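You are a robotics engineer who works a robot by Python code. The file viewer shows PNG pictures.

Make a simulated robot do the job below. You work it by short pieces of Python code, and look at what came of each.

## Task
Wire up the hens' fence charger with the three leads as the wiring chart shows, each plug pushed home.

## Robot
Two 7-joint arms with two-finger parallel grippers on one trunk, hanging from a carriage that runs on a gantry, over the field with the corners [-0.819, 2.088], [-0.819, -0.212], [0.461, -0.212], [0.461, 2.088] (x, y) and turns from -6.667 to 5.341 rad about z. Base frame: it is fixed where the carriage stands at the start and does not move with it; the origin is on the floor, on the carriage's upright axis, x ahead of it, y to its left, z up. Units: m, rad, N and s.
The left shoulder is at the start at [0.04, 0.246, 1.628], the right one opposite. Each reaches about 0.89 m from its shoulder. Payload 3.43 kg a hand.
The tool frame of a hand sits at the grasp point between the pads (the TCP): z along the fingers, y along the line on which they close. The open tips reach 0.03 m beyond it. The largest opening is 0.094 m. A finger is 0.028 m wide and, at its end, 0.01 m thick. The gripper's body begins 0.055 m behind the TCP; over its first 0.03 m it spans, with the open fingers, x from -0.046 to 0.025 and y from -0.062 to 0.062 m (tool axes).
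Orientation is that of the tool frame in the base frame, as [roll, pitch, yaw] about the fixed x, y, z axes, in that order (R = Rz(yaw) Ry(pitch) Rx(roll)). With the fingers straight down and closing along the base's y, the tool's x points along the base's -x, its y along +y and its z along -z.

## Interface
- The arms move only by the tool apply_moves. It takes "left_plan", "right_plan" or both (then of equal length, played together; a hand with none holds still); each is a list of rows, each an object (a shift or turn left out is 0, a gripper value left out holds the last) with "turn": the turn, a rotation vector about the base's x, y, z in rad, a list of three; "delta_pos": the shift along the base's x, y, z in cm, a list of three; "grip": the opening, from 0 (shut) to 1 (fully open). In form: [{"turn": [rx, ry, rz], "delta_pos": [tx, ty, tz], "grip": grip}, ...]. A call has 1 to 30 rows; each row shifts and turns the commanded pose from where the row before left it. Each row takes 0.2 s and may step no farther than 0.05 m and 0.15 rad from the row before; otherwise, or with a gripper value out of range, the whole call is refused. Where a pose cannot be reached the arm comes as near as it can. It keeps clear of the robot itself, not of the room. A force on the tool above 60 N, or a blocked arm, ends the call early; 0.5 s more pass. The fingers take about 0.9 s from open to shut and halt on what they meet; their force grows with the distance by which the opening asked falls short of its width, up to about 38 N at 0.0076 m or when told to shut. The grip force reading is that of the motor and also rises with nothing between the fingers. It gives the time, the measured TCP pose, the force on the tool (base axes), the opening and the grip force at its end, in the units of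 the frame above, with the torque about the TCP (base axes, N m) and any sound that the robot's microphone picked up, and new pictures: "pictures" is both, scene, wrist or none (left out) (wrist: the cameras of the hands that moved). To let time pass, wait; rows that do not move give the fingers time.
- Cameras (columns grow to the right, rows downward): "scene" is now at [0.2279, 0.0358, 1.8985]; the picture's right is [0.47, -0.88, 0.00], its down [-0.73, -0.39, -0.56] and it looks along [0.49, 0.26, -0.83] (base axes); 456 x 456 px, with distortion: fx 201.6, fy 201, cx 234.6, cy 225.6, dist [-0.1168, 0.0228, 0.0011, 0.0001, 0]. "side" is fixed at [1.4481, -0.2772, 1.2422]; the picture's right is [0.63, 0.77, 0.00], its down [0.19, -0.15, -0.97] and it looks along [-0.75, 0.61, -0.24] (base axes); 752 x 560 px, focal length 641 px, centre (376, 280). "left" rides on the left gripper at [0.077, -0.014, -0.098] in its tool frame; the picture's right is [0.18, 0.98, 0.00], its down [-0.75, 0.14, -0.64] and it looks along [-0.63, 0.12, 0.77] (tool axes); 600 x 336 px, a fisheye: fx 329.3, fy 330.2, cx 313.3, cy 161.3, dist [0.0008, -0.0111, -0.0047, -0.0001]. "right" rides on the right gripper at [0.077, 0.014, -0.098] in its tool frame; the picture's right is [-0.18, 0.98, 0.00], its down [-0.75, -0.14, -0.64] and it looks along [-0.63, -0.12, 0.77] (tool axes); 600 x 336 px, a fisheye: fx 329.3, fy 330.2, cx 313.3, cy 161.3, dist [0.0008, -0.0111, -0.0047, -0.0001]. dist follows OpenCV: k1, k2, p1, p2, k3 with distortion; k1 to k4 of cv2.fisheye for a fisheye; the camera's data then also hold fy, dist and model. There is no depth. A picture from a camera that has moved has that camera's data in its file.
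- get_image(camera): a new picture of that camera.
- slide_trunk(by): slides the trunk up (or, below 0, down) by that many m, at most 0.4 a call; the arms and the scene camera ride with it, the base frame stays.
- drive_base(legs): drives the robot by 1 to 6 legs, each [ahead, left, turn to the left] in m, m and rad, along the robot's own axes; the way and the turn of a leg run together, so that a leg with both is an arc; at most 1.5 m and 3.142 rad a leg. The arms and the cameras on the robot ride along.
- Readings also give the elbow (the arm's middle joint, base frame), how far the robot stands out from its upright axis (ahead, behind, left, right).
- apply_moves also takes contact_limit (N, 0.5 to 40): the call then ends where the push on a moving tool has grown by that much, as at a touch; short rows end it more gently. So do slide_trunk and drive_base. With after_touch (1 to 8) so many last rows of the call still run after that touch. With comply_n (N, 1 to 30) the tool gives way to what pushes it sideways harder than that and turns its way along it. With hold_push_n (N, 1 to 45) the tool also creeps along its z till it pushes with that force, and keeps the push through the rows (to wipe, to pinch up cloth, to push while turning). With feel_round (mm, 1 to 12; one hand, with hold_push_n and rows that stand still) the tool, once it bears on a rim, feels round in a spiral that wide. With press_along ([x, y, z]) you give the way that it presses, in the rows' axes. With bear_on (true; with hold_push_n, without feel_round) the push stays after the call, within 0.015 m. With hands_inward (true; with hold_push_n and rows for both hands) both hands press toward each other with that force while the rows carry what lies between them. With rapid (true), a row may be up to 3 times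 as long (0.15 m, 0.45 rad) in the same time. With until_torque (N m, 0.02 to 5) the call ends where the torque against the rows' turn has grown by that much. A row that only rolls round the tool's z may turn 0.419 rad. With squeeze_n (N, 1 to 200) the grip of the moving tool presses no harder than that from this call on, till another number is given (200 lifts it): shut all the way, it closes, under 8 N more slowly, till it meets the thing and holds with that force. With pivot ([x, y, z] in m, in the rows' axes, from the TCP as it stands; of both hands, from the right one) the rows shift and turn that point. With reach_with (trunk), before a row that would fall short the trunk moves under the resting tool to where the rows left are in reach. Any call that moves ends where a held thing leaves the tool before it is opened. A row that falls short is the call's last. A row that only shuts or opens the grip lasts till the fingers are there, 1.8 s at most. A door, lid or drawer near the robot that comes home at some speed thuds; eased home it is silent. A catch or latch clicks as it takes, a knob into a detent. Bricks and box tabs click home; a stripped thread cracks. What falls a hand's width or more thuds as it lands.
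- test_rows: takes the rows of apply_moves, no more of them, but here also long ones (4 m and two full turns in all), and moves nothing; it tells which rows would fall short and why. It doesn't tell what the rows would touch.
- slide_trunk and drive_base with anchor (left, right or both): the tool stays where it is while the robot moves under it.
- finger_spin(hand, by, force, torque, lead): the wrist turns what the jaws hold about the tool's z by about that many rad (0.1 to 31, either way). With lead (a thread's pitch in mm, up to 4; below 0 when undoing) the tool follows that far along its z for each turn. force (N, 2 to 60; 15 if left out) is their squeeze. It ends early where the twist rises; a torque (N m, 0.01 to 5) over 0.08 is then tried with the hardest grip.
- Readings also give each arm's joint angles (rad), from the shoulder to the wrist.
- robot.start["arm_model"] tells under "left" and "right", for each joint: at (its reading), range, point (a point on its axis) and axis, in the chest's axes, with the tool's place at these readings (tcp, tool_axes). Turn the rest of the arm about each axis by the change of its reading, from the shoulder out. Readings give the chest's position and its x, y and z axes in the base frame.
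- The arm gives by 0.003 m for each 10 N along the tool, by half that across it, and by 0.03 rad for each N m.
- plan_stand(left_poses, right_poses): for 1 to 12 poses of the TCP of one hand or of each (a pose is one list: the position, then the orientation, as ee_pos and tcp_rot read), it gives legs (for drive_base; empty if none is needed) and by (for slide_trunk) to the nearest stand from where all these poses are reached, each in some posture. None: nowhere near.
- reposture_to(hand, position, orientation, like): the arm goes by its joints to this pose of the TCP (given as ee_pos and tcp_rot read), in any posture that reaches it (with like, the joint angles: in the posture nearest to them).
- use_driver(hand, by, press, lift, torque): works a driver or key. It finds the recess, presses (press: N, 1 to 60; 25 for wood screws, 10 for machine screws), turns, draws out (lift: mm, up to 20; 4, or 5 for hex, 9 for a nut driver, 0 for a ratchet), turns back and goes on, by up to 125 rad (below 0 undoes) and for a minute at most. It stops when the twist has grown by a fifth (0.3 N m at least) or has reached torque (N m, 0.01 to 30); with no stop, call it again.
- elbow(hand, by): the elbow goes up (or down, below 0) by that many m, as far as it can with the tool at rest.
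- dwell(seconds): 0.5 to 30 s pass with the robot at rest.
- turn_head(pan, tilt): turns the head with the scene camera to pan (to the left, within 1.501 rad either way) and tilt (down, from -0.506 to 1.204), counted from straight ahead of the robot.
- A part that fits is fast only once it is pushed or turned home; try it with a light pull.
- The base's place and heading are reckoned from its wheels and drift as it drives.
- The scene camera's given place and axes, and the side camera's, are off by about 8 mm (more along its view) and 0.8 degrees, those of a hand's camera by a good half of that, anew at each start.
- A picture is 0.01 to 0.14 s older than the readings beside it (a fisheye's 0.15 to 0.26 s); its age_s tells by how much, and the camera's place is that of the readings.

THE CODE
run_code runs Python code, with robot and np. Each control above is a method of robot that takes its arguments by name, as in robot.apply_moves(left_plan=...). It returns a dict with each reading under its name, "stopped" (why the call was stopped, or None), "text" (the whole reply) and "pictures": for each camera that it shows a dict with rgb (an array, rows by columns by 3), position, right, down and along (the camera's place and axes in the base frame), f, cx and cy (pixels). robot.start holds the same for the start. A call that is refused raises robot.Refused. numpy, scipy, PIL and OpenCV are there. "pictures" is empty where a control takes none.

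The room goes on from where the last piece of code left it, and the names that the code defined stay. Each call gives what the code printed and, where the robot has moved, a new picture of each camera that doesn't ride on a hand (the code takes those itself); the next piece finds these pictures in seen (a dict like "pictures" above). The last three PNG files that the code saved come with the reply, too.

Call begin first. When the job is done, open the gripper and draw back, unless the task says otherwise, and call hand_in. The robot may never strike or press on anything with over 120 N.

Request:
begin()

```text
The code runs in /workdir/runs/start0.
clock: 0.0
left_ee_pos: [0.4596, 0.4125, 1.1499]
left_tcp_rot: [-3.139, -0.001, -3.141]
left_force: [-0.7, 0.2, 0.1]
left_ft_torque: [-0.03, 0.02, -0.02]
left_gripper_width: 0.0939
left_grasp_force: 0.1
left_joint angles: [0.162, 0.082, 0.335, 1.585, 0.119, -1.768, -0.461]
left_elbow: [0.1226, 0.2818, 1.2985]
right_ee_pos: [0.5031, 0.0039, 1.2692]
right_tcp_rot: [3.142, 0.001, 3.141]
right_force: [0.7, 0.8, 0.3]
right_ft_torque: [0.0, -0.01, 0.02]
right_gripper_width: 0.0938
right_grasp_force: 0.0
right_joint angles: [0.45, -0.183, -0.524, 1.506, 0.187, -1.991, 0.375]
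right_elbow: [0.2062, -0.1696, 1.34]
trunk travel left (down, up): [-0.781, 0.0]
robot x, y, heading: [-0.0022, -0.0009, -0.002]
stands out: [0.553, 0.094, 0.475, 0.313]
chest position: [-0.0005, 0.0012, 1.6288]
chest axes: [[1.0, 0.0, 0.0], [0.0, 1.0, 0.0], [0.0, 0.0, 1.0]]
head pan, tilt: [0.485, 0.979]
at 0 s; pictures: scene, side
```

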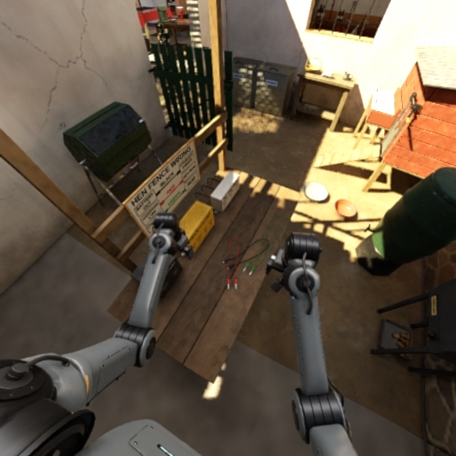

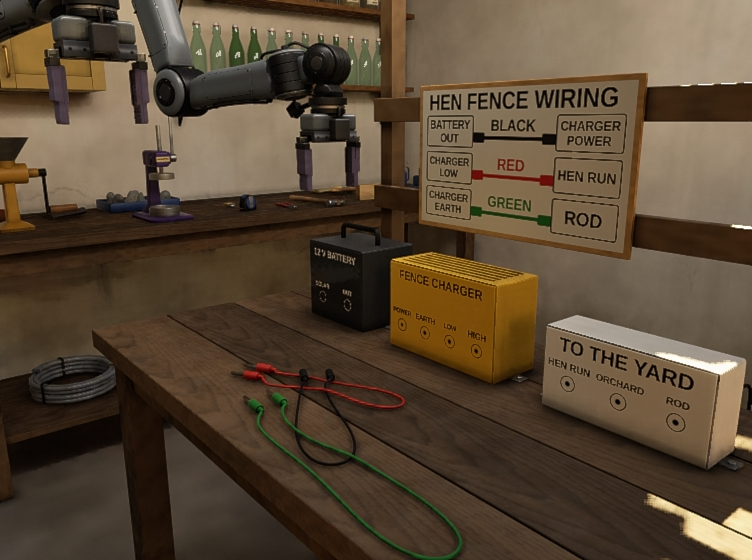

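```python
import numpy as np, cv2
from PIL import Image
print(robot.start.keys())
print(robot.start['arm_model'])
for k,v in robot.start['pictures'].items():
    print(k,{a:b for a,b in v.items() if a!='rgb'})
def save(img,name,scale=1,box=None):
    if isinstance(img,dict): img=img['rgb']
    im=Image.fromarray(np.asarray(img).astype(np.uint8))
    if box: im=im.crop(box)
    if scale!=1: im=im.resize((int(im.width*scale),int(im.height*scale)),Image.LANCZOS)
    im.save(name)
s=robot.start['pictures']['side']
save(s,'a.png',3,(290,200,752,480))
r=robot.get_image(camera='left'); print(r.keys()); L=r['pictures']['left']
print({a:b for a,b in L.items() if a!='rgb'})
save(L,'b.png',2)
R=robot.get_image(camera='right')['pictures']['right']
save(R,'c.png',2)
```

```text
dict_keys(['stopped', 'text', 'clock', 'left_ee_pos', 'left_tcp_rot', 'left_force', 'left_ft_torque', 'left_gripper_width', 'left_grasp_force', 'left_joint angles', 'left_elbow', 'right_ee_pos', 'right_tcp_rot', 'right_force', 'right_ft_torque', 'right_gripper_width', 'right_grasp_force', 'right_joint angles', 'right_elbow', 'trunk travel left (down, up)', 'robot x, y, heading', 'stands out', 'chest position', 'chest axes', 'head pan, tilt', 'pictures', 'arm_model'])
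{'left': {'at': [0.16301, 0.08221, 0.33441, 1.58511, 0.11921, -1.76749, -0.45989], 'range': [[-1.15192, 2.96706], [-0.40143, 2.56563], [-2.56563, 2.56563], [0.03491, 2.51327], [-1.46608, 1.46608], [-2.00713, 2.00713], [-3.00197, 3.00197]], 'point': [[0.04, 0.1732, 0.0], [0.04, 0.2462, 0.0], [0.0564, 0.2545, -0.0999], [0.1238, 0.2842, -0.3275], [0.3912, 0.3791, -0.3033], [0.4599, 0.4132, -0.288], [0.4599, 0.4132, -0.343]], 'axis': [[0.0, -1.0, 0.0], [0.9867, 0.0, 0.1624], [-0.1618, -0.0821, 0.9834], [0.3364, -0.9414, -0.0232], [-0.1751, -0.0868, 0.9807], [0.444, -0.896, 0.0], [0.0, 0.0, 1.0]], 'slides': [False, False, False, False, False, False, False], 'tcp': [0.4599, 0.4132, -0.478], 'tool_axes': [[-1.0, -0.0001, 0.0], [-0.0001, 1.0, 0.0], [0.0, 0.0, -1.0]]}, 'right': {'at': [0.45082, -0.18274, -0.5236, 1.50657, 0.18762, -1.9916, 0.37525], 'range': [[-1.15192, 2.96706], [-0.40143, 2.56563], [-2.56563, 2.56563], [0.03491, 2.51327], [-1.46608, 1.46608], [-2.00713, 2.00713], [-3.00197, 3.00197]], 'point': [[0.04, -0.1732, 0.0], [0.04, -0.2462, 0.0], [0.0836, -0.2277, -0.0899], [0.2083, -0.1692, -0.2855], [0.437, -0.0224, -0.2004], [0.5034, 0.0038, -0.1685], [0.5034, 0.0038, -0.2235]], 'axis': [[0.0, -1.0, 0.0], [-0.9001, 0.0, -0.4358], [0.4285, 0.1817, -0.8851], [0.5186, -0.8516, 0.0762], [0.3801, 0.1498, -0.9127], [0.3667, -0.9304, 0.0], [0.0, 0.0, -1.0]], 'slides': [False, False, False, False, False, False, False], 'tcp': [0.5034, 0.0038, -0.3585], 'tool_axes': [[-1.0, -0.0001, 0.0], [-0.0001, 1.0, 0.0], [0.0, 0.0, -1.0]]}}
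scene {'position': array([0.2279, 0.0358, 1.8985]), 'right': array([ 0.4667, -0.8844,  0.    ]), 'down': array([-0.7343, -0.3875, -0.5574]), 'along': array([ 0.493 ,  0.2601, -0.8302]), 'f': 201.6, 'cx': 234.6, 'cy': 225.6, 'fy': 201.0, 'dist': array([-1.168e-01,  2.280e-02,  1.100e-03,  1.000e-04,  0.000e+00]), 'model': 'radial', 'age_s': 0.042}
right {'position': array([0.4273, 0.018 , 1.3675]), 'right': array([ 0.1851,  0.9827, -0.0015]), 'down': array([ 0.755 , -0.1411,  0.6403]), 'along': array([ 0.6291, -0.1196, -0.7681]), 'f': 329.3, 'cx': 313.3, 'cy': 161.3, 'fy': 330.2, 'dist': array([ 0.0008, -0.0111, -0.0047, -0.0001]), 'model': 'fisheye', 'age_s': 0.219}
left {'position': array([0.3849, 0.3994, 1.2474]), 'right': array([-1.843e-01,  9.829e-01, -1.000e-04]), 'down': array([0.7537, 0.1413, 0.6419]), 'along': array([ 0.6309,  0.1181, -0.7668]), 'f': 329.3, 'cx': 313.3, 'cy': 161.3, 'fy': 330.2, 'dist': array([ 0.0008, -0.0111, -0.0047, -0.0001]), 'model': 'fisheye', 'age_s': 0.198}
side {'position': array([ 1.4481, -0.2772,  1.2422]), 'right': array([0.6324, 0.7746, 0.    ]), 'down': array([ 0.1895, -0.1547, -0.9696]), 'along': array([-0.7511,  0.6132, -0.2446]), 'f': 640.7, 'cx': 376.0, 'cy': 280.0, 'age_s': 0.066}
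dict_keys(['stopped', 'text', 'taken', 'pictures'])
{'position': array([0.3849, 0.3994, 1.2474]), 'right': array([-1.843e-01,  9.829e-01, -1.000e-04]), 'down': array([0.7537, 0.1413, 0.6419]), 'along': array([ 0.6309,  0.1181, -0.7668]), 'f': 329.3, 'cx': 313.3, 'cy': 161.3, 'fy': 330.2, 'dist': array([ 0.0008, -0.0111, -0.0047, -0.0001]), 'model': 'fisheye', 'age_s': 0.198}
at 0 s; pictures: a.png, b.png, c.png
```

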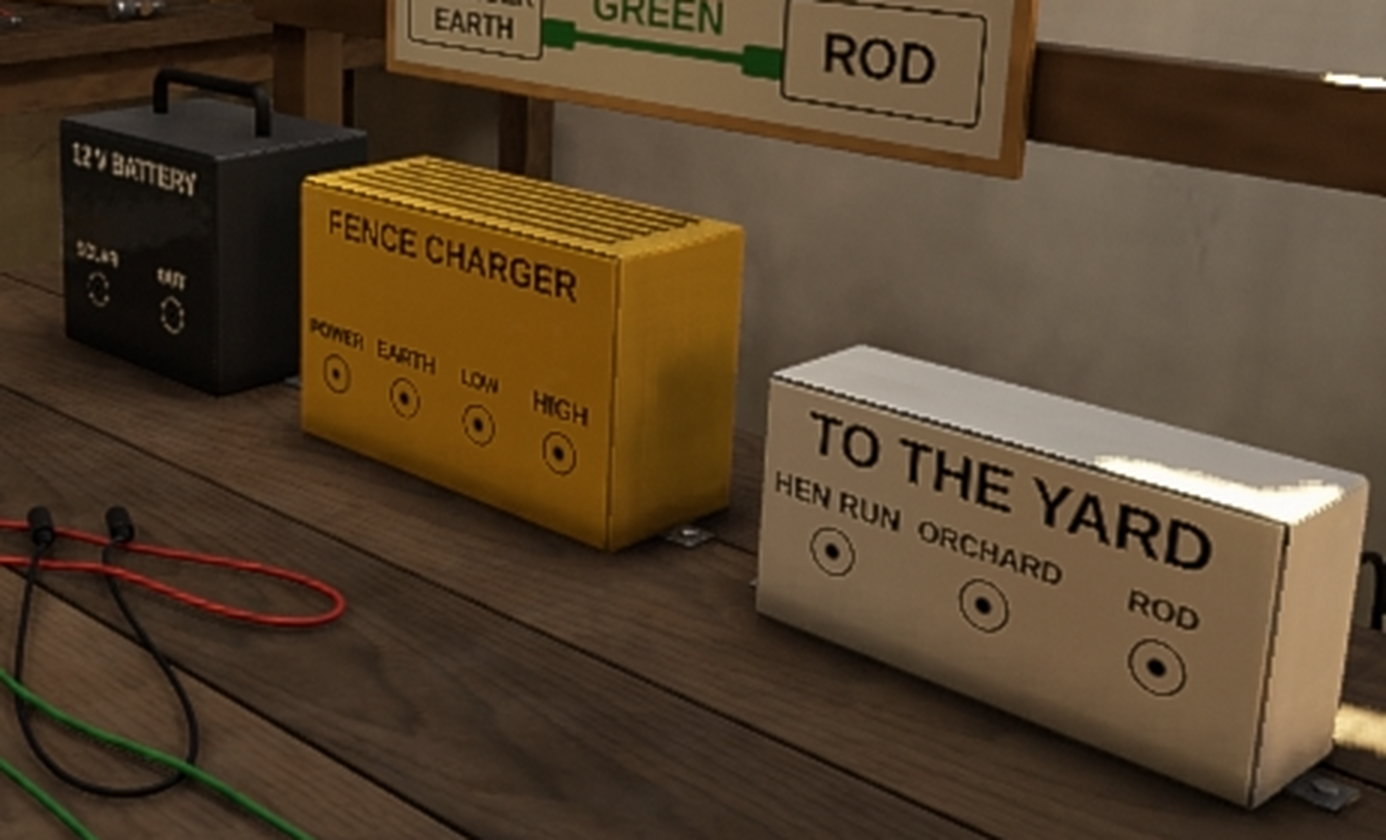

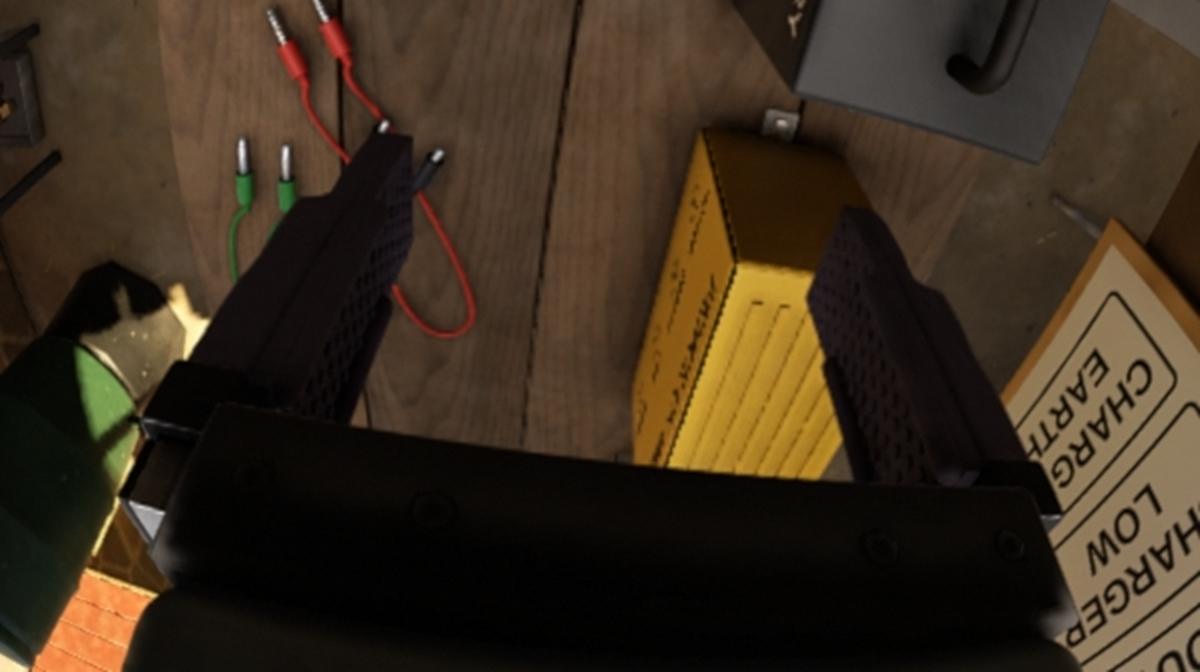

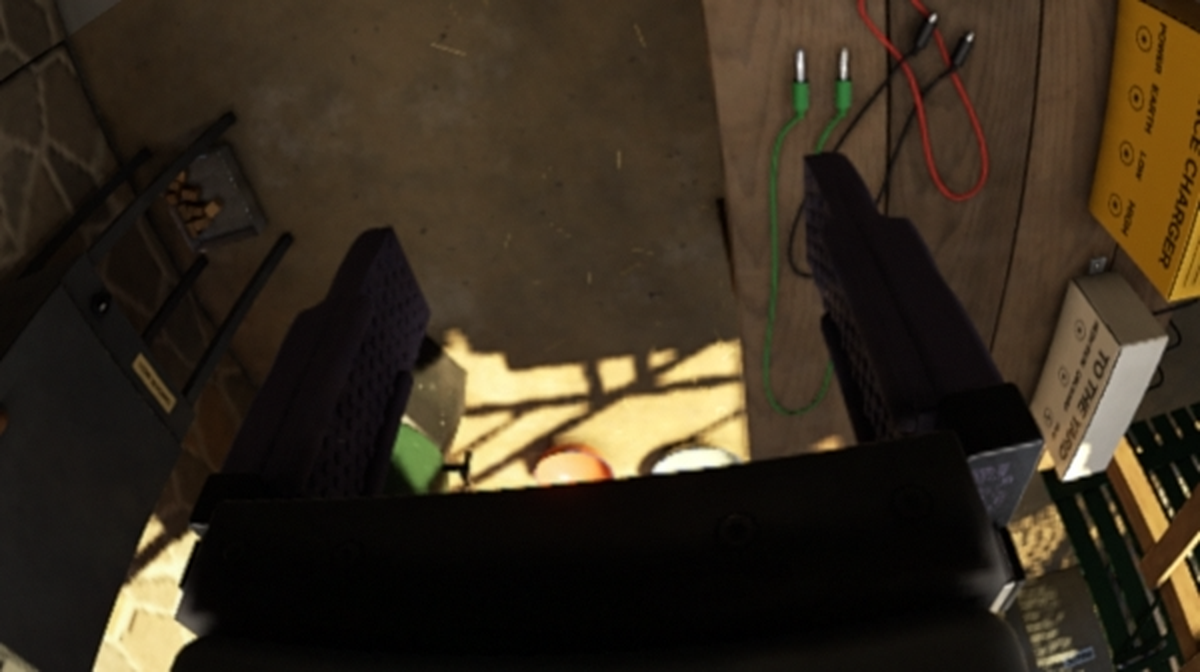

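```python
from scipy.spatial.transform import Rotation as Rot
from scipy.optimize import least_squares
np.set_printoptions(precision=4,suppress=True,linewidth=160)
def Kof(c): return np.array([[c['f'],0,c['cx']],[0,c.get('fy',c['f']),c['cy']],[0,0,1.]])
def Rof(c): return np.array([c['right'],c['down'],c['along']]).T
def ray(c,u,v):
    p=np.array([[[u,v]]],float)
    m=c.get('model')
    if m=='fisheye': n=cv2.fisheye.undistortPoints(p,Kof(c),np.array(c['dist']).reshape(4,1))[0,0]
    elif m=='radial': n=cv2.undistortPointsIter(p,Kof(c),np.array(c['dist']),None,None,(3,100,1e-9))[0,0]
    else: n=np.array([(u-c['cx'])/c['f'],(v-c['cy'])/c['f']])
    d=Rof(c)@np.array([n[0],n[1],1.]); return np.array(c['position']),d/np.linalg.norm(d)
def proj(c,P):
    P=np.atleast_2d(np.array(P,float)); q=(P-c['position'])@Rof(c)
    m=c.get('model')
    if m=='fisheye':
        r=np.hypot(q[:,0],q[:,1]); th=np.arctan2(r,q[:,2]); k=c['dist']
        td=th*(1+k[0]*th**2+k[1]*th**4+k[2]*th**6+k[3]*th**8); s=td/np.maximum(r,1e-12)
        o=np.c_[c['f']*q[:,0]*s+c['cx'],c['fy']*q[:,1]*s+c['cy']]
    elif m=='radial':
        o=cv2.projectPoints(q.reshape(-1,1,3),np.zeros(3),np.zeros(3),Kof(c),np.array(c['dist']))[0][:,0]
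    else: o=np.c_[c['f']*q[:,0]/q[:,2]+c['cx'],c['f']*q[:,1]/q[:,2]+c['cy']]
    return o if len(o)>1 else o[0]
def tri(obs):
    A=np.zeros((3,3));b=np.zeros(3);rs=[]
    for c,u,v in obs:
        o,d=ray(c,u,v);M=np.eye(3)-np.outer(d,d);A+=M;b+=M@o;rs.append((o,M))
    P=np.linalg.solve(A,b); return P,np.array([np.linalg.norm(M@(P-o)) for o,M in rs])
def onz(c,u,v,z):
    o,d=ray(c,u,v); return o+d*(z-o[2])/d[2]
S=robot.start['pictures']['side']
def sd(x,y): return (S,290+x/3,200+y/3)
print('power',tri([sd(336,373),(R,1143/2,38/2)]))
print('earth',tri([sd(404,398),(R,1136/2,98/2)]))
print('low',tri([sd(478,425),(R,1126/2,153/2)]))
print('high',tri([sd(559,453),(R,1115/2,205/2)]))
print('hen',tri([sd(832,551),(R,1080/2,330/2)]))
print('orch',tri([sd(983,605),(R,1064/2,375/2)]))
print('rod',tri([sd(1157,667),(R,1048/2,417/2)]))
print('g1',tri([(S,254,405),(R,400,49),(L,122,95)]))
print('g2',tri([(S,279,399),(R,422,47),(L,144,97)]))
print('r1',tri([(S,252,376),(L,146,30)]))
print('r2',tri([(S,265,368),(L,168,20)]))
print('b1',tri([(S,303,375),(R,462,17)]))
print('b2',tri([(S,329,375),(R,480,27),(L,213,87)]))
print('chg corner',tri([sd(607,549),(R,1090/2,212/2)]))
print('bat top corner',tri([sd(215,158),(L,796/2,92/2)]))
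print('bat top corner',tri([sd(367,131),(L,1040/2,162/2)]))
print('chg top corner',tri([sd(303,180),(L,738/2,264/2)]))
print('chg bot corner',tri([sd(302,430),(L,700/2,130/2)]))
```

```text
power (array([0.5911, 0.4817, 0.8649]), array([0.0041, 0.0041]))
earth (array([0.654 , 0.481 , 0.8655]), array([0.0036, 0.0036]))
low (array([0.716 , 0.4806, 0.8652]), array([0.004, 0.004]))
high (array([0.7783, 0.4802, 0.8659]), array([0.0044, 0.0044]))
hen (array([0.9545, 0.4789, 0.8665]), array([0.005, 0.005]))
orch (array([1.0333, 0.4791, 0.8657]), array([0.006, 0.006]))
rod (array([1.1137, 0.4774, 0.8667]), array([0.0063, 0.0063]))
g1 (array([0.6504, 0.1352, 0.8263]), array([0.0039, 0.0054, 0.0018]))
g2 (array([0.6517, 0.1765, 0.8243]), array([0.0046, 0.0052, 0.0007]))
r1 (array([0.5409, 0.1917, 0.8252]), array([0.0032, 0.0032]))
r2 (array([0.5241, 0.2263, 0.8252]), array([0.0029, 0.0029]))
b1 (array([0.5995, 0.2537, 0.8263]), array([0.0047, 0.0047]))
b2 (array([0.6213, 0.2923, 0.8229]), array([0.0041, 0.0047, 0.0009]))
chg corner (array([0.8144, 0.4818, 0.8213]), array([0.0037, 0.0037]))
bat top corner (array([0.464 , 0.4883, 0.9833]), array([0.001, 0.001]))
bat top corner (array([0.4621, 0.6256, 0.9838]), array([0.0016, 0.0016]))
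chg top corner (array([0.5552, 0.4874, 0.9841]), array([0.0007, 0.0007]))
chg bot corner (array([0.5566, 0.4851, 0.8192]), array([0.0018, 0.0018]))
at 0 s; pictures: none, as the robot has not moved
```

```python
SC=robot.start['pictures']['scene']
save(SC,'a.png',3)
for n,(u,v) in dict(tbl_nl=(92,331),tbl_fl=(297,292)).items(): print(n,onz(S,u,v,0.815))
for n,(u,v) in dict(a=(212,382),b=(108,310),c=(296,190),d=(222,170)).items(): print(n,onz(SC,u,v,0.815))
print('chart',tri([(S,419,226),(L,556,110)]))
AM=robot.start['arm_model']
def fk(hand,q,allp=False):
    m=AM[hand]; R=np.eye(3); t=np.zeros(3); pts=[]
    for i in range(7):
        a=np.array(m['axis'][i]);a/=np.linalg.norm(a);p=np.array(m['point'][i])
        pts.append(R@p+t)
        Ri=Rot.from_rotvec(a*(q[i]-m['at'][i])).as_matrix()
        t=t+R@(p-Ri@p); R=R@Ri
    P=R@np.array(m['tcp'])+t; Rt=R@np.array(m['tool_axes']).T
    return (P,Rt,np.array(pts)) if allp else (P,Rt)
def toolR(yaw,tilt):
    # hand 'forward' (tool -x) points to yaw; fingers lean forward by tilt
    f=np.array([np.cos(yaw),np.sin(yaw),0]);up=np.array([0,0,1.])
    z=f*np.sin(tilt)-up*np.cos(tilt); x=-(f*np.cos(tilt)+up*np.sin(tilt)); y=np.cross(z,x)
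    return np.array([x,y,z]).T
def ik(hand,P,Rm,stand,q0=None):
    bx,by,h,cz=stand; Rb=Rot.from_euler('z',h).as_matrix()
    Pl=Rb.T@(np.array(P)-[bx,by,cz]); Rl=Rb.T@Rm
    rg=np.array(AM[hand]['range']); q0=np.array(AM[hand]['at'] if q0 is None else q0)
    mid=rg.mean(1);hw=(rg[:,1]-rg[:,0])/2
    def f(q):
        p,r=fk(hand,q); return np.r_[(p-Pl)*10,Rot.from_matrix(r@Rl.T).as_rotvec()*2,0.02*((q-mid)/hw)**3]
    s=least_squares(f,np.clip(q0,rg[:,0]+.01,rg[:,1]-.01),bounds=(rg[:,0],rg[:,1]))
    return s.x,np.linalg.norm(s.fun[:6]),np.min(np.minimum(s.x-rg[:,0],rg[:,1]-s.x))
d=np.radians
tg={'bat':([0.41,0.445,0.88],90),'pow':([0.59,0.445,0.88],90),'low':([0.716,0.445,0.88],90),'hen':([0.954,0.445,0.88],90),'rod':([1.114,0.445,0.88],90),
'g1':([0.66,0.135,0.845],180),'r1':([0.55,0.19,0.845],205),'b2':([0.63,0.29,0.845],150)}
for stand in [(0.45,-0.05,d(90),1.35),(0.45,0.0,d(90),1.38),(0.45,0.0,d(70),1.38),(0.45,-0.05,d(100),1.38)]:
    print(stand)
    for k,(P,y) in tg.items():
        q,e,m=ik('right',P,toolR(d(y),d(30)),stand); print('  ',k,q.round(2),round(e,3),round(m,2))
```

```text
tbl_nl [0.0988 0.0647 0.815 ]
tbl_fl [0.1059 0.5598 0.815 ]
a [0.08   0.0717 0.815 ]
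b [0.0773 0.7186 0.815 ]
c [1.37   0.1195 0.815 ]
d [1.3024 0.7174 0.815 ]
chart (array([0.4625, 0.6476, 1.0224]), array([0.0026, 0.0026]))
(0.45, -0.05, np.float64(1.5707963267948966), 1.35)
   bat [ 0.51  0.15 -1.07  1.5  -0.3  -1.35  1.38] 0.0 0.55
   pow [ 0.26  0.48 -0.69  1.78 -0.55 -1.22  1.32] 0.0 0.73
   low [ 0.14  0.67 -0.43  1.81 -0.75 -1.    1.37] 0.0 0.71
   hen [ 0.26  1.2  -0.67  1.54 -0.62 -0.33  1.45] 0.0 0.85
   rod [ 0.42  0.4   1.01  0.97 -0.79 -1.15 -0.29] 0.0 0.68
   g1 [-0.52 -0.35  0.2   2.15  1.07 -1.92 -2.98] 0.001 0.02
   r1 [-0.41 -0.23 -0.18  2.01  0.75 -1.89 -2.65] 0.0 0.12
   b2 [-0.12 -0.4   0.19  1.91  1.47 -1.71 -2.78] 0.052 0.0
(0.45, 0.0, np.float64(1.5707963267948966), 1.38)
   bat [ 0.44  0.2  -1.22  1.57  0.05 -1.35  1.18] 0.0 0.6
   pow [ 0.2   0.58 -0.85  1.85 -0.29 -1.19  1.25] 0.0 0.66
   low [ 0.07  0.82 -0.61  1.89 -0.52 -0.95  1.38] 0.0 0.63
   hen [ 0.11  1.28 -0.71  1.62 -0.44 -0.31  1.47] 0.0 0.89
   rod [ 0.34  0.34  1.15  1.04 -0.82 -1.15 -0.37] 0.0 0.64
   g1 [-0.04  1.25 -1.16  2.15 -0.39 -0.33  0.2 ] 0.0 0.36
   r1 [-0.55 -0.32 -0.12  2.01  0.76 -1.76 -2.8 ] 0.001 0.08
   b2 [ 0.09  1.03 -0.99  2.02 -0.46 -0.5   0.68] 0.0 0.49
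(0.45, 0.0, np.float64(1.2217304763960306), 1.38)
   bat [ 0.54 -0.08 -1.36  1.31 -0.18 -1.23  1.24] 0.0 0.32
   pow [ 0.48  0.3  -1.11  1.59 -0.46 -1.11  1.26] 0.0 0.71
   low [ 0.42  0.49 -0.87  1.62 -0.61 -0.95  1.2 ] 0.0 0.85
   hen [ 0.66  0.81 -0.97  1.31 -0.7  -0.39  1.2 ] 0.0 0.77
   rod [ 0.63  0.34  0.46  0.67 -0.67 -0.92 -0.28] 0.0 0.63
   g1 [-0.5  -0.33  0.03  2.02  0.82 -1.83 -2.9 ] 0.001 0.08
   r1 [-0.42 -0.25 -0.31  1.86  0.42 -1.81 -2.53] 0.0 0.15
   b2 [ 0.49  0.73 -1.24  1.82 -0.75 -0.46  0.67] 0.0 0.7
(0.45, -0.05, np.float64(1.7453292519943295), 1.38)
   bat [ 0.39  0.29 -1.02  1.58  0.01 -1.34  1.18] 0.0 0.67
   pow [ 0.11  0.63 -0.64  1.84 -0.38 -1.16  1.34] 0.0 0.67
   low [-0.04  0.9  -0.46  1.86 -0.53 -0.9   1.49] 0.0 0.65
   hen [-0.37  0.84  0.29  1.53 -0.76 -0.48  1.06] 0.0 0.7
   rod [ 0.28  0.44  1.29  0.97 -0.8  -1.12 -0.37] 0.0 0.66
   g1 [-0.52 -0.4   0.36  2.1   1.1  -1.9  -3.  ] 0.213 0.0
   r1 [-0.46 -0.35  0.03  1.99  0.87 -1.8  -2.86] 0.001 0.05
   b2 [ 0.07  1.15 -1.    2.01 -0.34 -0.43  0.79] 0.0 0.5
at 0 s; pictures: a.png
```

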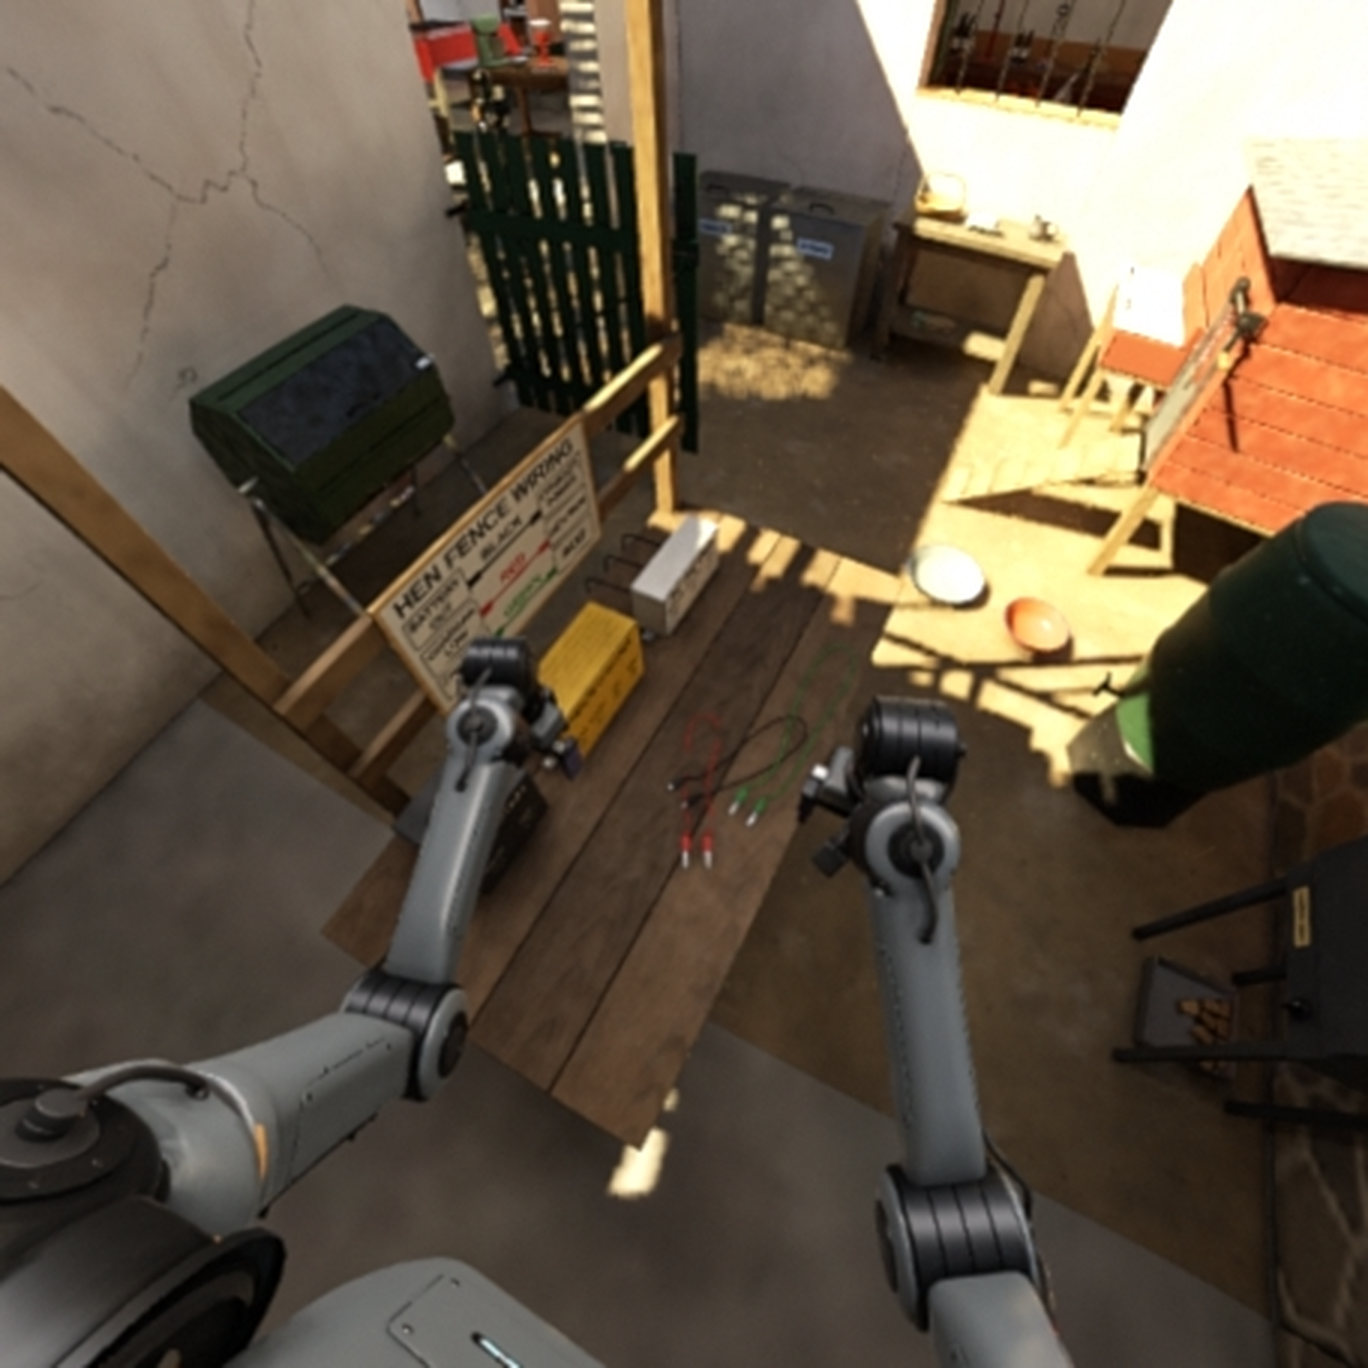

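```python
ST={'r':robot.start}
def upd(r):
    if 'right_ee_pos' in r: ST['r']=r
    return r
def pose(hand):
    r=ST['r']; return np.array(r[hand+'_ee_pos']),Rot.from_euler('xyz',r[hand+'_tcp_rot']).as_matrix()
def brief(r,hands=('right',)):
    for h in hands:
        print(h,'pos',r[h+'_ee_pos'],'rot',r[h+'_tcp_rot'],'F',r[h+'_force'],'T',r[h+'_ft_torque'],'w',r[h+'_gripper_width'],'gf',r[h+'_grasp_force'],'q',r[h+'_joint angles'],'elb',r[h+'_elbow'])
    print('stopped:',r['stopped'],'clock',r['clock'])
    known=('clock','left_','right_','trunk travel','robot x','stands out','chest','head pan','at ')
    for l in r['text'].split('\n'):
        if l.strip() and not l.startswith(known): print('  >>',l)
def mkrows(hand,P=None,Rm=None,grip=None,step=0.025,astep=0.1,frm=None):
    p,r=pose(hand) if frm is None else frm
    dp=np.zeros(3) if P is None else np.array(P)-p
    dr=np.zeros(3) if Rm is None else Rot.from_matrix(Rm@r.T).as_rotvec()
    n=int(max(1,np.ceil(np.linalg.norm(dp)/step),np.ceil(np.linalg.norm(dr)/astep)))
    rows=[{'delta_pos':(dp/n*100).tolist(),'turn':(dr/n).tolist()} for i in range(n)]
    if grip is not None:
        for x in rows: x['grip']=grip
    return rows
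def run(hand,rows,**kw):
    for i in range(0,len(rows),30):
        r=upd(robot.apply_moves(**{hand+'_plan':rows[i:i+30]},**kw))
        if r['stopped']: break
    return r
def go(hand,P=None,Rm=None,grip=None,step=0.025,astep=0.1,**kw):
    return run(hand,mkrows(hand,P,Rm,grip,step,astep),**kw)
def test(hand,rows):
    print(robot.test_rows(**{hand+'_plan':rows})['text'])
def pic(cam): return robot.get_image(camera=cam)['pictures'][cam]
r=go('left',[0.38,0.33,1.36]); brief(r,('left',))
r=go('right',[0.42,-0.15,1.36]); brief(r)
r=upd(robot.drive_base(legs=[[0.45,-0.09,0],[0,0,1.5708]])); print(r['text'])
```

```text
left pos [0.4508, 0.4056, 1.173] rot [-3.139, -0.001, -3.141] F [0.3, -0.2, -0.3] T [0.04, -0.01, 0.01] w 0.0939 gf 0.0 q [0.145, 0.199, 0.119, 1.639, 0.654, -1.868, -0.78] elb [0.1182, 0.3192, 1.3045]
stopped: None clock 1.6
  >> left hand out of reach, approached as far as the arm can: row 2 (row 2: the arm would meet the robot's body; short by 0.023 m and 0.0 rad)
  >> left joints allow a turn about the tool's z of: [3.316, 0.0]
right pos [0.4976, -0.0062, 1.2734] rot [3.142, 0.003, 3.141] F [-0.3, -0.3, 0.0] T [-0.02, 0.02, 0.0] w 0.0938 gf 0.1 q [0.424, -0.178, -0.492, 1.555, 0.122, -2.012, 0.408] elb [0.2026, -0.1701, 1.3382]
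stopped: None clock 2.3
  >> right hand out of reach, approached as far as the arm can: row 1 (row 1: joint 6 at its end (1 is at the shoulder); short by 0.013 m and 0.0 rad)
  >> right joints allow a turn about the tool's z of: [2.618, 0.0]
clock: 5.1
left_ee_pos: [0.4706, 0.4023, 1.1719]
left_tcp_rot: [-3.139, -0.001, -3.141]
left_force: [0.1, 0.2, 0.5]
left_ft_torque: [0.04, 0.01, 0.0]
left_gripper_width: 0.0939
left_grasp_force: 0.1
left_joint angles: [0.145, 0.199, 0.119, 1.639, 0.654, -1.868, -0.78]
left_elbow: [0.1402, 0.3132, 1.3053]
right_ee_pos: [0.5178, -0.0092, 1.2733]
right_tcp_rot: [3.138, 0.005, 3.141]
right_force: [-0.7, 0.6, -0.3]
right_ft_torque: [-0.01, -0.03, 0.0]
right_gripper_width: 0.0938
right_grasp_force: 0.0
right_joint angles: [0.421, -0.176, -0.492, 1.562, 0.122, -2.009, 0.407]
right_elbow: [0.2168, -0.1742, 1.3366]
trunk travel left (down, up): [-0.781, 0.0]
robot x, y, heading: [0.0209, -0.0012, -0.002]
stands out: [0.548, 0.094, 0.467, 0.313]
chest position: [0.0198, -0.0043, 1.6275]
chest axes: [[1.0, -0.0001, 0.0], [0.0001, 1.0, 0.0], [0.0, 0.0, 1.0]]
head pan, tilt: [0.485, 0.979]
stops so far: 1
stopped in leg 1: the robot was blocked (the scanner: something stands in the base's way); the commanded pose is now the measured one
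at 5 s; pictures: scene, side
```

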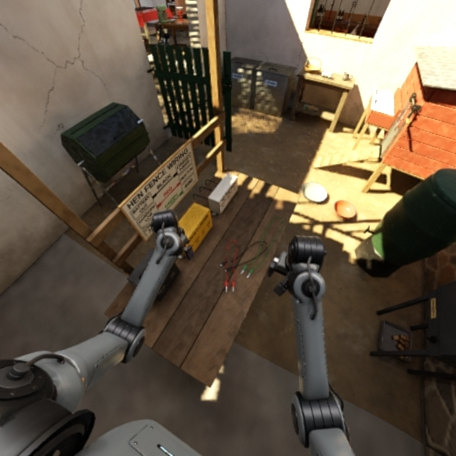

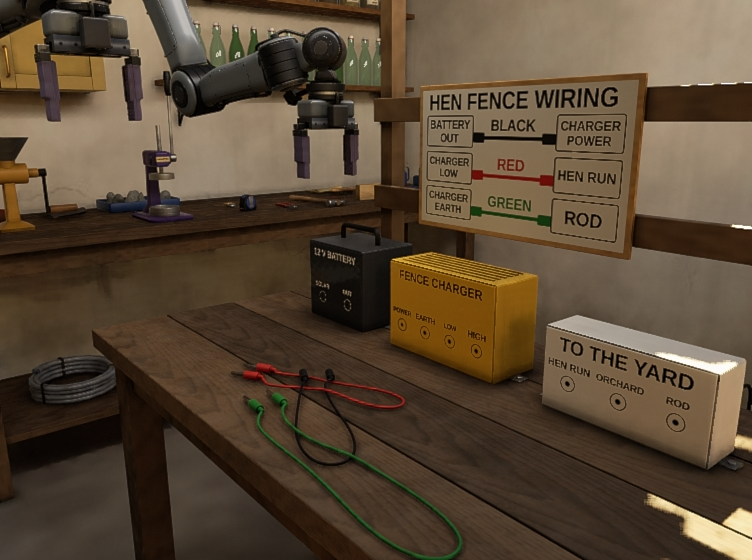

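```python
def eul(Rm): return Rot.from_matrix(Rm).as_euler('xyz').tolist()
poses=[list(P)+eul(toolR(d(y),d(30))) for k,(P,y) in tg.items()]
for name,ps in [('all',poses),('norod',poses[:4]+poses[5:]),('rod',poses[4:6])]:
    try:
        r=robot.plan_stand(right_poses=ps); print(name,r['text'])
    except Exception as e: print(name,e)
try:
    r=robot.plan_stand(left_poses=poses); print('left',r['text'])
except Exception as e: print(e)
r=upd(robot.turn_head(pan=0.0,tilt=1.2)); save(r['pictures']['scene'],'a.png',2)
```

```text
all legs: [[0.4388, 0.375, 0.0], [0.0, 0.0, 0.524]]
by: -0.3
norod legs: [[0.4388, 0.45, 0.0]]
by: -0.3
rod legs: [[0.4388, 0.225, 0.0], [0.0, 0.0, 1.047]]
by: -0.3
left legs: [[0.4388, 0.075, 0.0], [0.0, 0.0, -0.524]]
by: -0.3
at 6 s; pictures: scene, side, a.png
```

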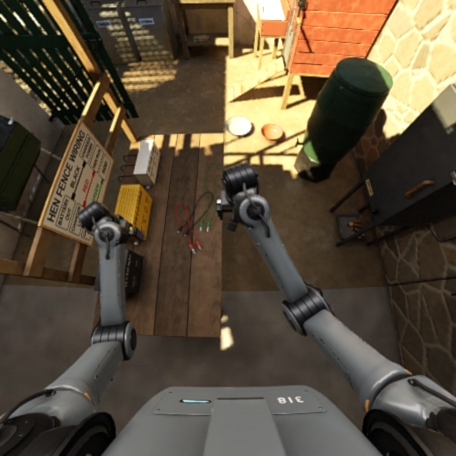

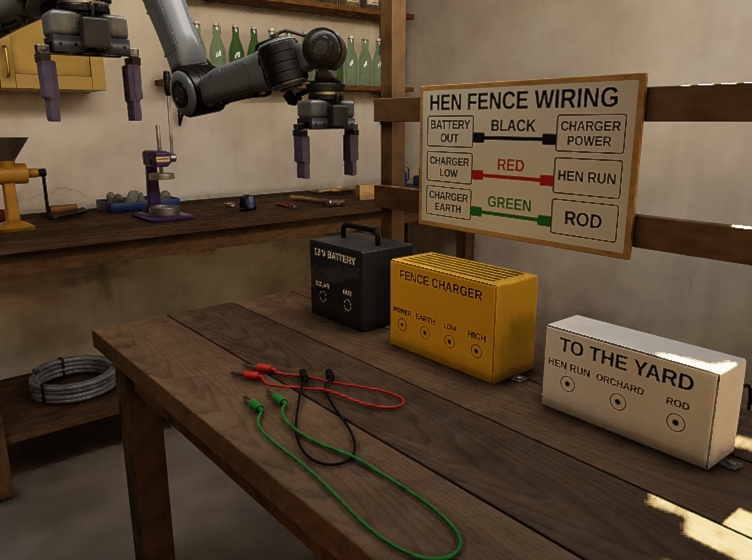

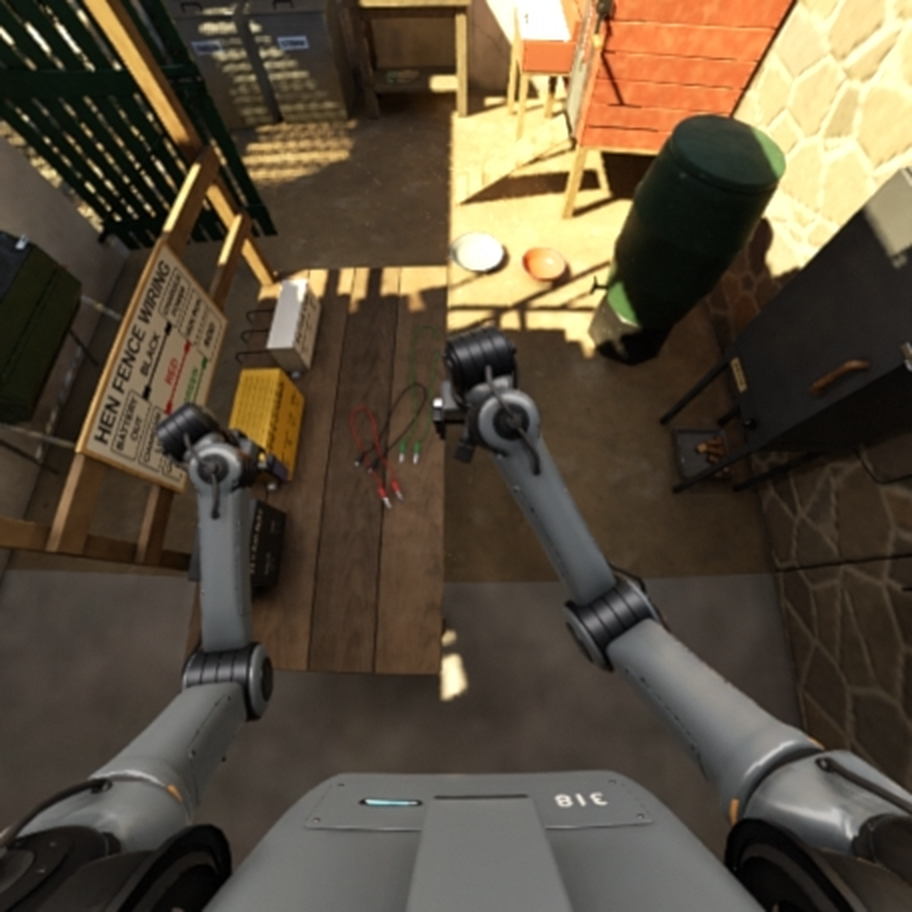

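```python
r=upd(robot.drive_base(legs=[[0.0,-0.2,0]])); brief(r,()); print(r['robot x, y, heading'])
if not r['stopped']:
    r=upd(robot.drive_base(legs=[[0.43,0,0]])); brief(r,()); print(r['robot x, y, heading'])
```

```text
stopped: None clock 8.3
  >> stops so far: 1
[0.0171, -0.2034, 0.003]
stopped: stopped in leg 1: the robot was blocked (the scanner: something stands in the base's way); the commanded pose is now the measured one clock 9.9
  >> stops so far: 2
  >> stopped in leg 1: the robot was blocked (the scanner: something stands in the base's way); the commanded pose is now the measured one
[0.0204, -0.2058, 0.002]
at 10 s; pictures: scene, side
```

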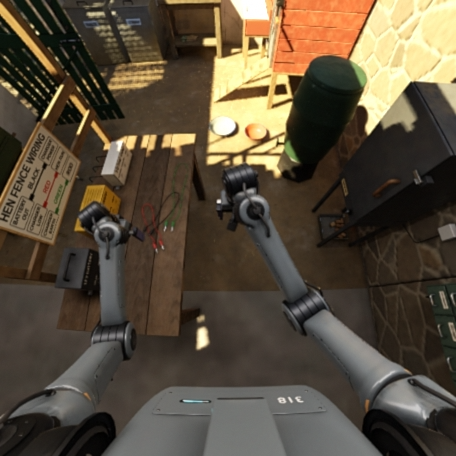

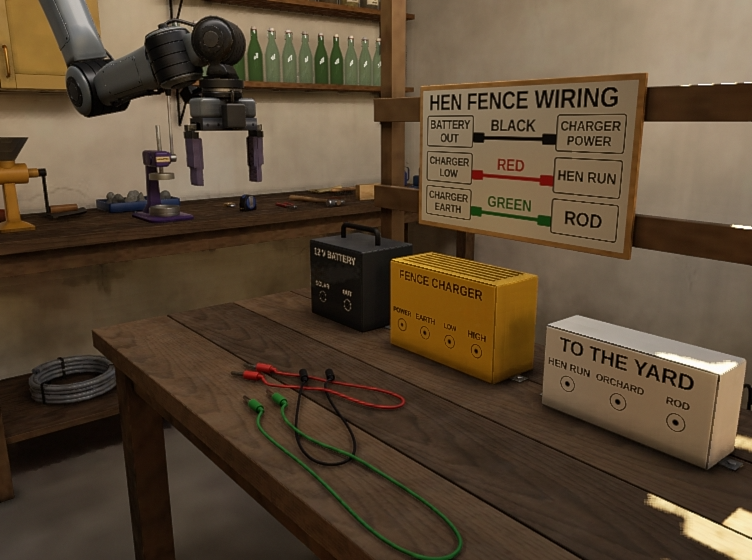

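```python
ims=[]
for p,t in [(0,-0.5),(1.2,-0.5),(-1.2,-0.5),(1.4,0.6)]:
    r=upd(robot.turn_head(pan=p,tilt=t)); ims.append(r['pictures']['scene'])
UP=ims
save(np.vstack([np.hstack([ims[0]['rgb'],ims[1]['rgb']]),np.hstack([ims[2]['rgb'],ims[3]['rgb']])]),'a.png',1.5)
for c in ims: print(c['position'],c['along'])
```

```text
[ 0.2558 -0.2049  2.0378] [0.8779 0.0019 0.4789]
[ 0.2069 -0.1339  2.0378] [0.3154 0.8192 0.4789]
[ 0.2073 -0.276   2.0377] [ 0.3198 -0.8177  0.4787]
[ 0.1956 -0.1094  1.9315] [ 0.1368  0.8131 -0.5658]
at 19 s; pictures: scene, side, a.png
```

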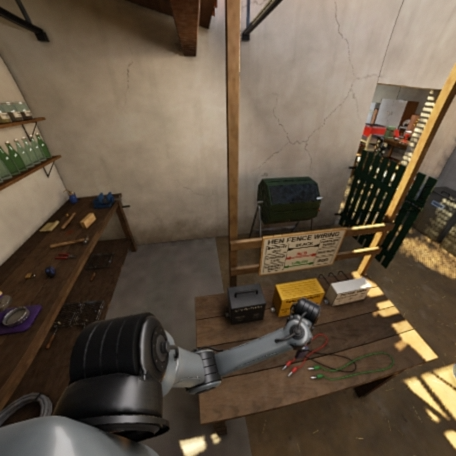

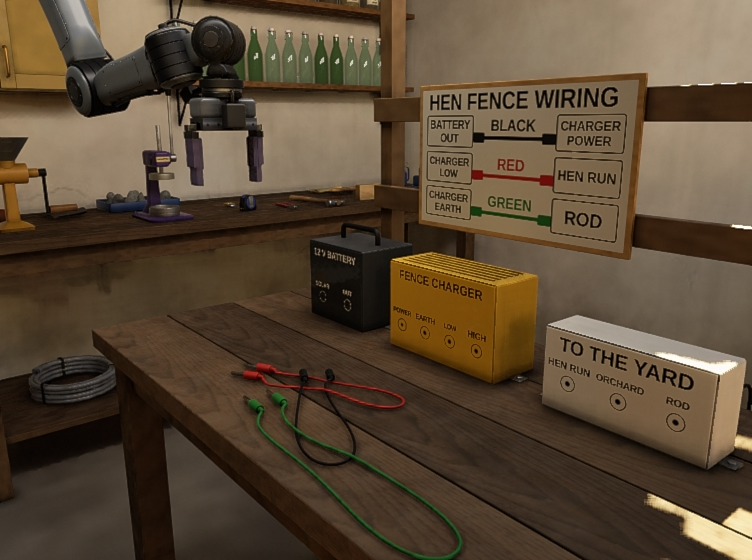

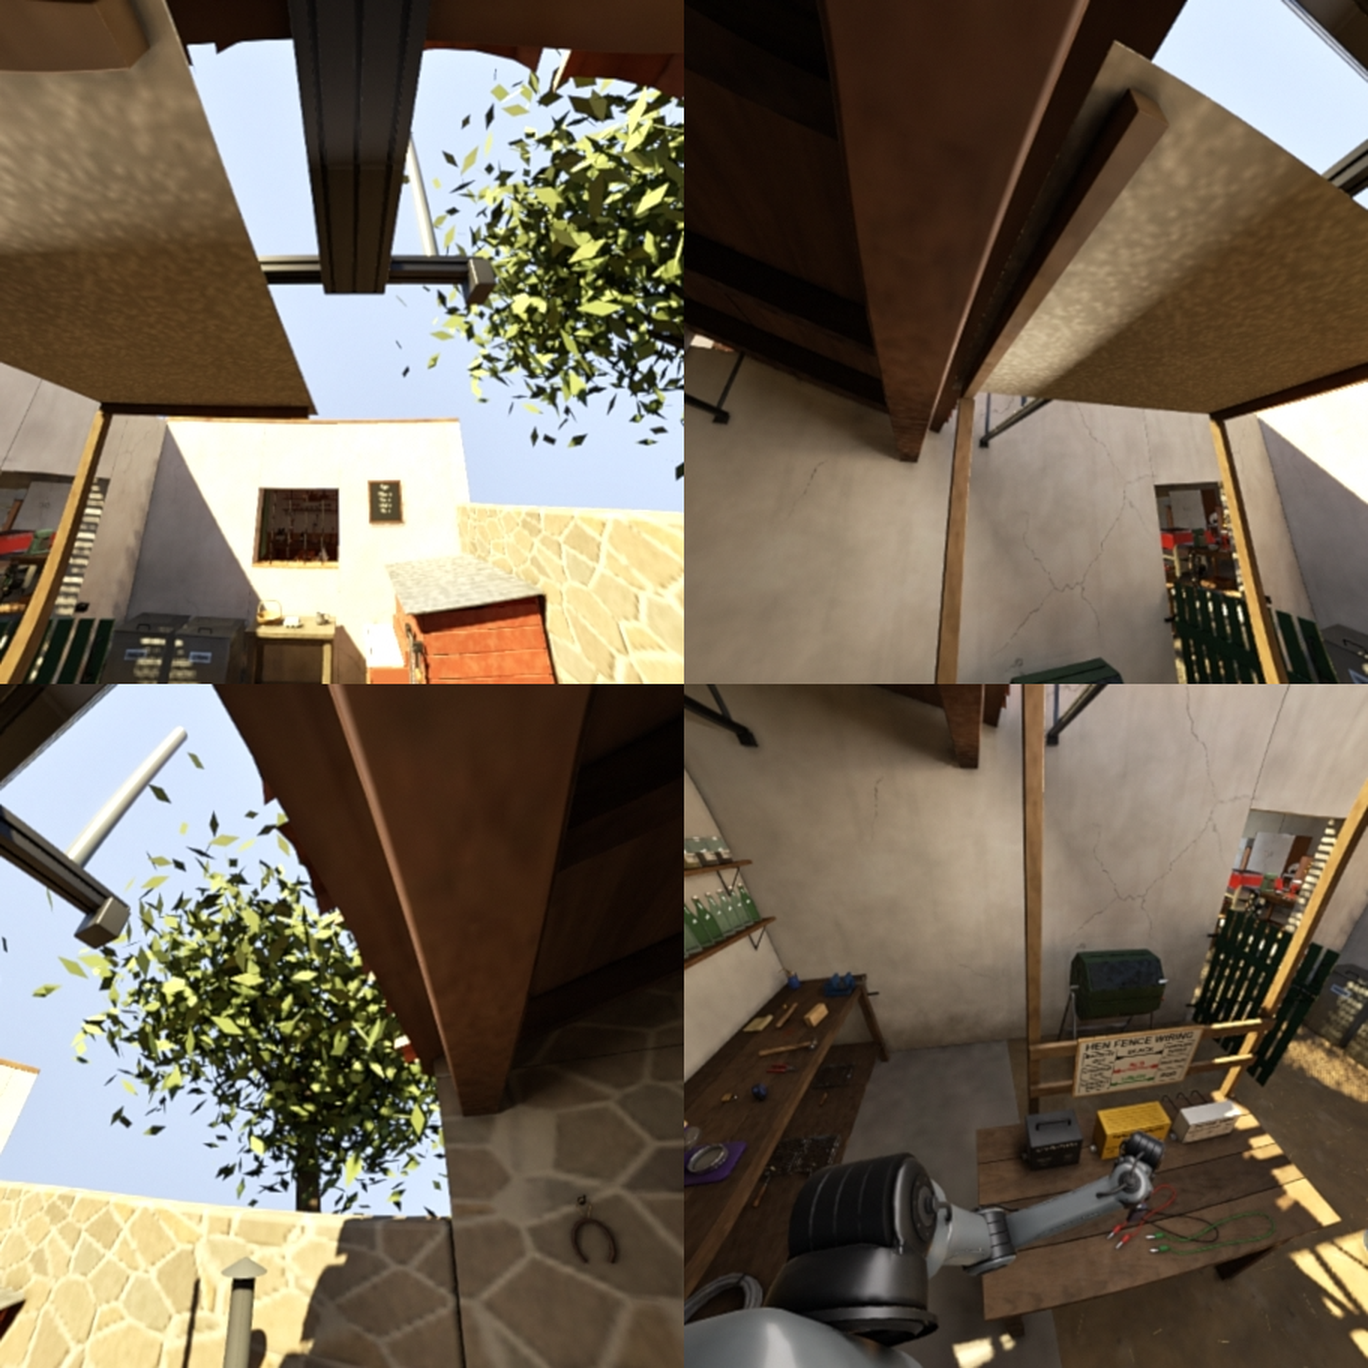

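```python
r=upd(robot.slide_trunk(by=-0.2)); brief(r,('left','right'))
ims=[]
for p,t in [(0,-0.5),(1.2,-0.5),(-1.2,-0.5),(1.5,-0.5)]:
    r=upd(robot.turn_head(pan=p,tilt=t)); ims.append(r['pictures']['scene'])
UP2=ims
save(np.vstack([np.hstack([ims[0]['rgb'],ims[1]['rgb']]),np.hstack([ims[2]['rgb'],ims[3]['rgb']])]),'a.png',1.5)
for c in ims: print(c['position'],c['along'])
```

```text
left pos [0.4707, 0.1998, 0.973] rot [-3.141, 0.001, -3.137] F [-0.2, -0.2, 0.6] T [-0.02, 0.03, -0.01] w 0.0939 gf 0.1 q [0.143, 0.197, 0.122, 1.639, 0.646, -1.866, -0.775] elb [0.1362, 0.1104, 1.1058]
right pos [0.5171, -0.2095, 1.0737] rot [3.139, 0.008, -3.138] F [-0.3, -0.1, -0.8] T [-0.03, -0.03, -0.05] w 0.0938 gf 0.2 q [0.419, -0.176, -0.494, 1.562, 0.124, -2.005, 0.407] elb [0.2188, -0.376, 1.1369]
stopped: None clock 22.2
  >> stops so far: 2
[ 0.2558 -0.2047  1.839 ] [0.8778 0.004  0.479 ]
[ 0.207  -0.1339  1.839 ] [0.3158 0.819  0.479 ]
[ 0.2074 -0.276   1.839 ] [ 0.3212 -0.817   0.4788]
[ 0.1848 -0.1289  1.839 ] [0.0609 0.8759 0.4786]
at 31 s; pictures: scene, side, a.png
```

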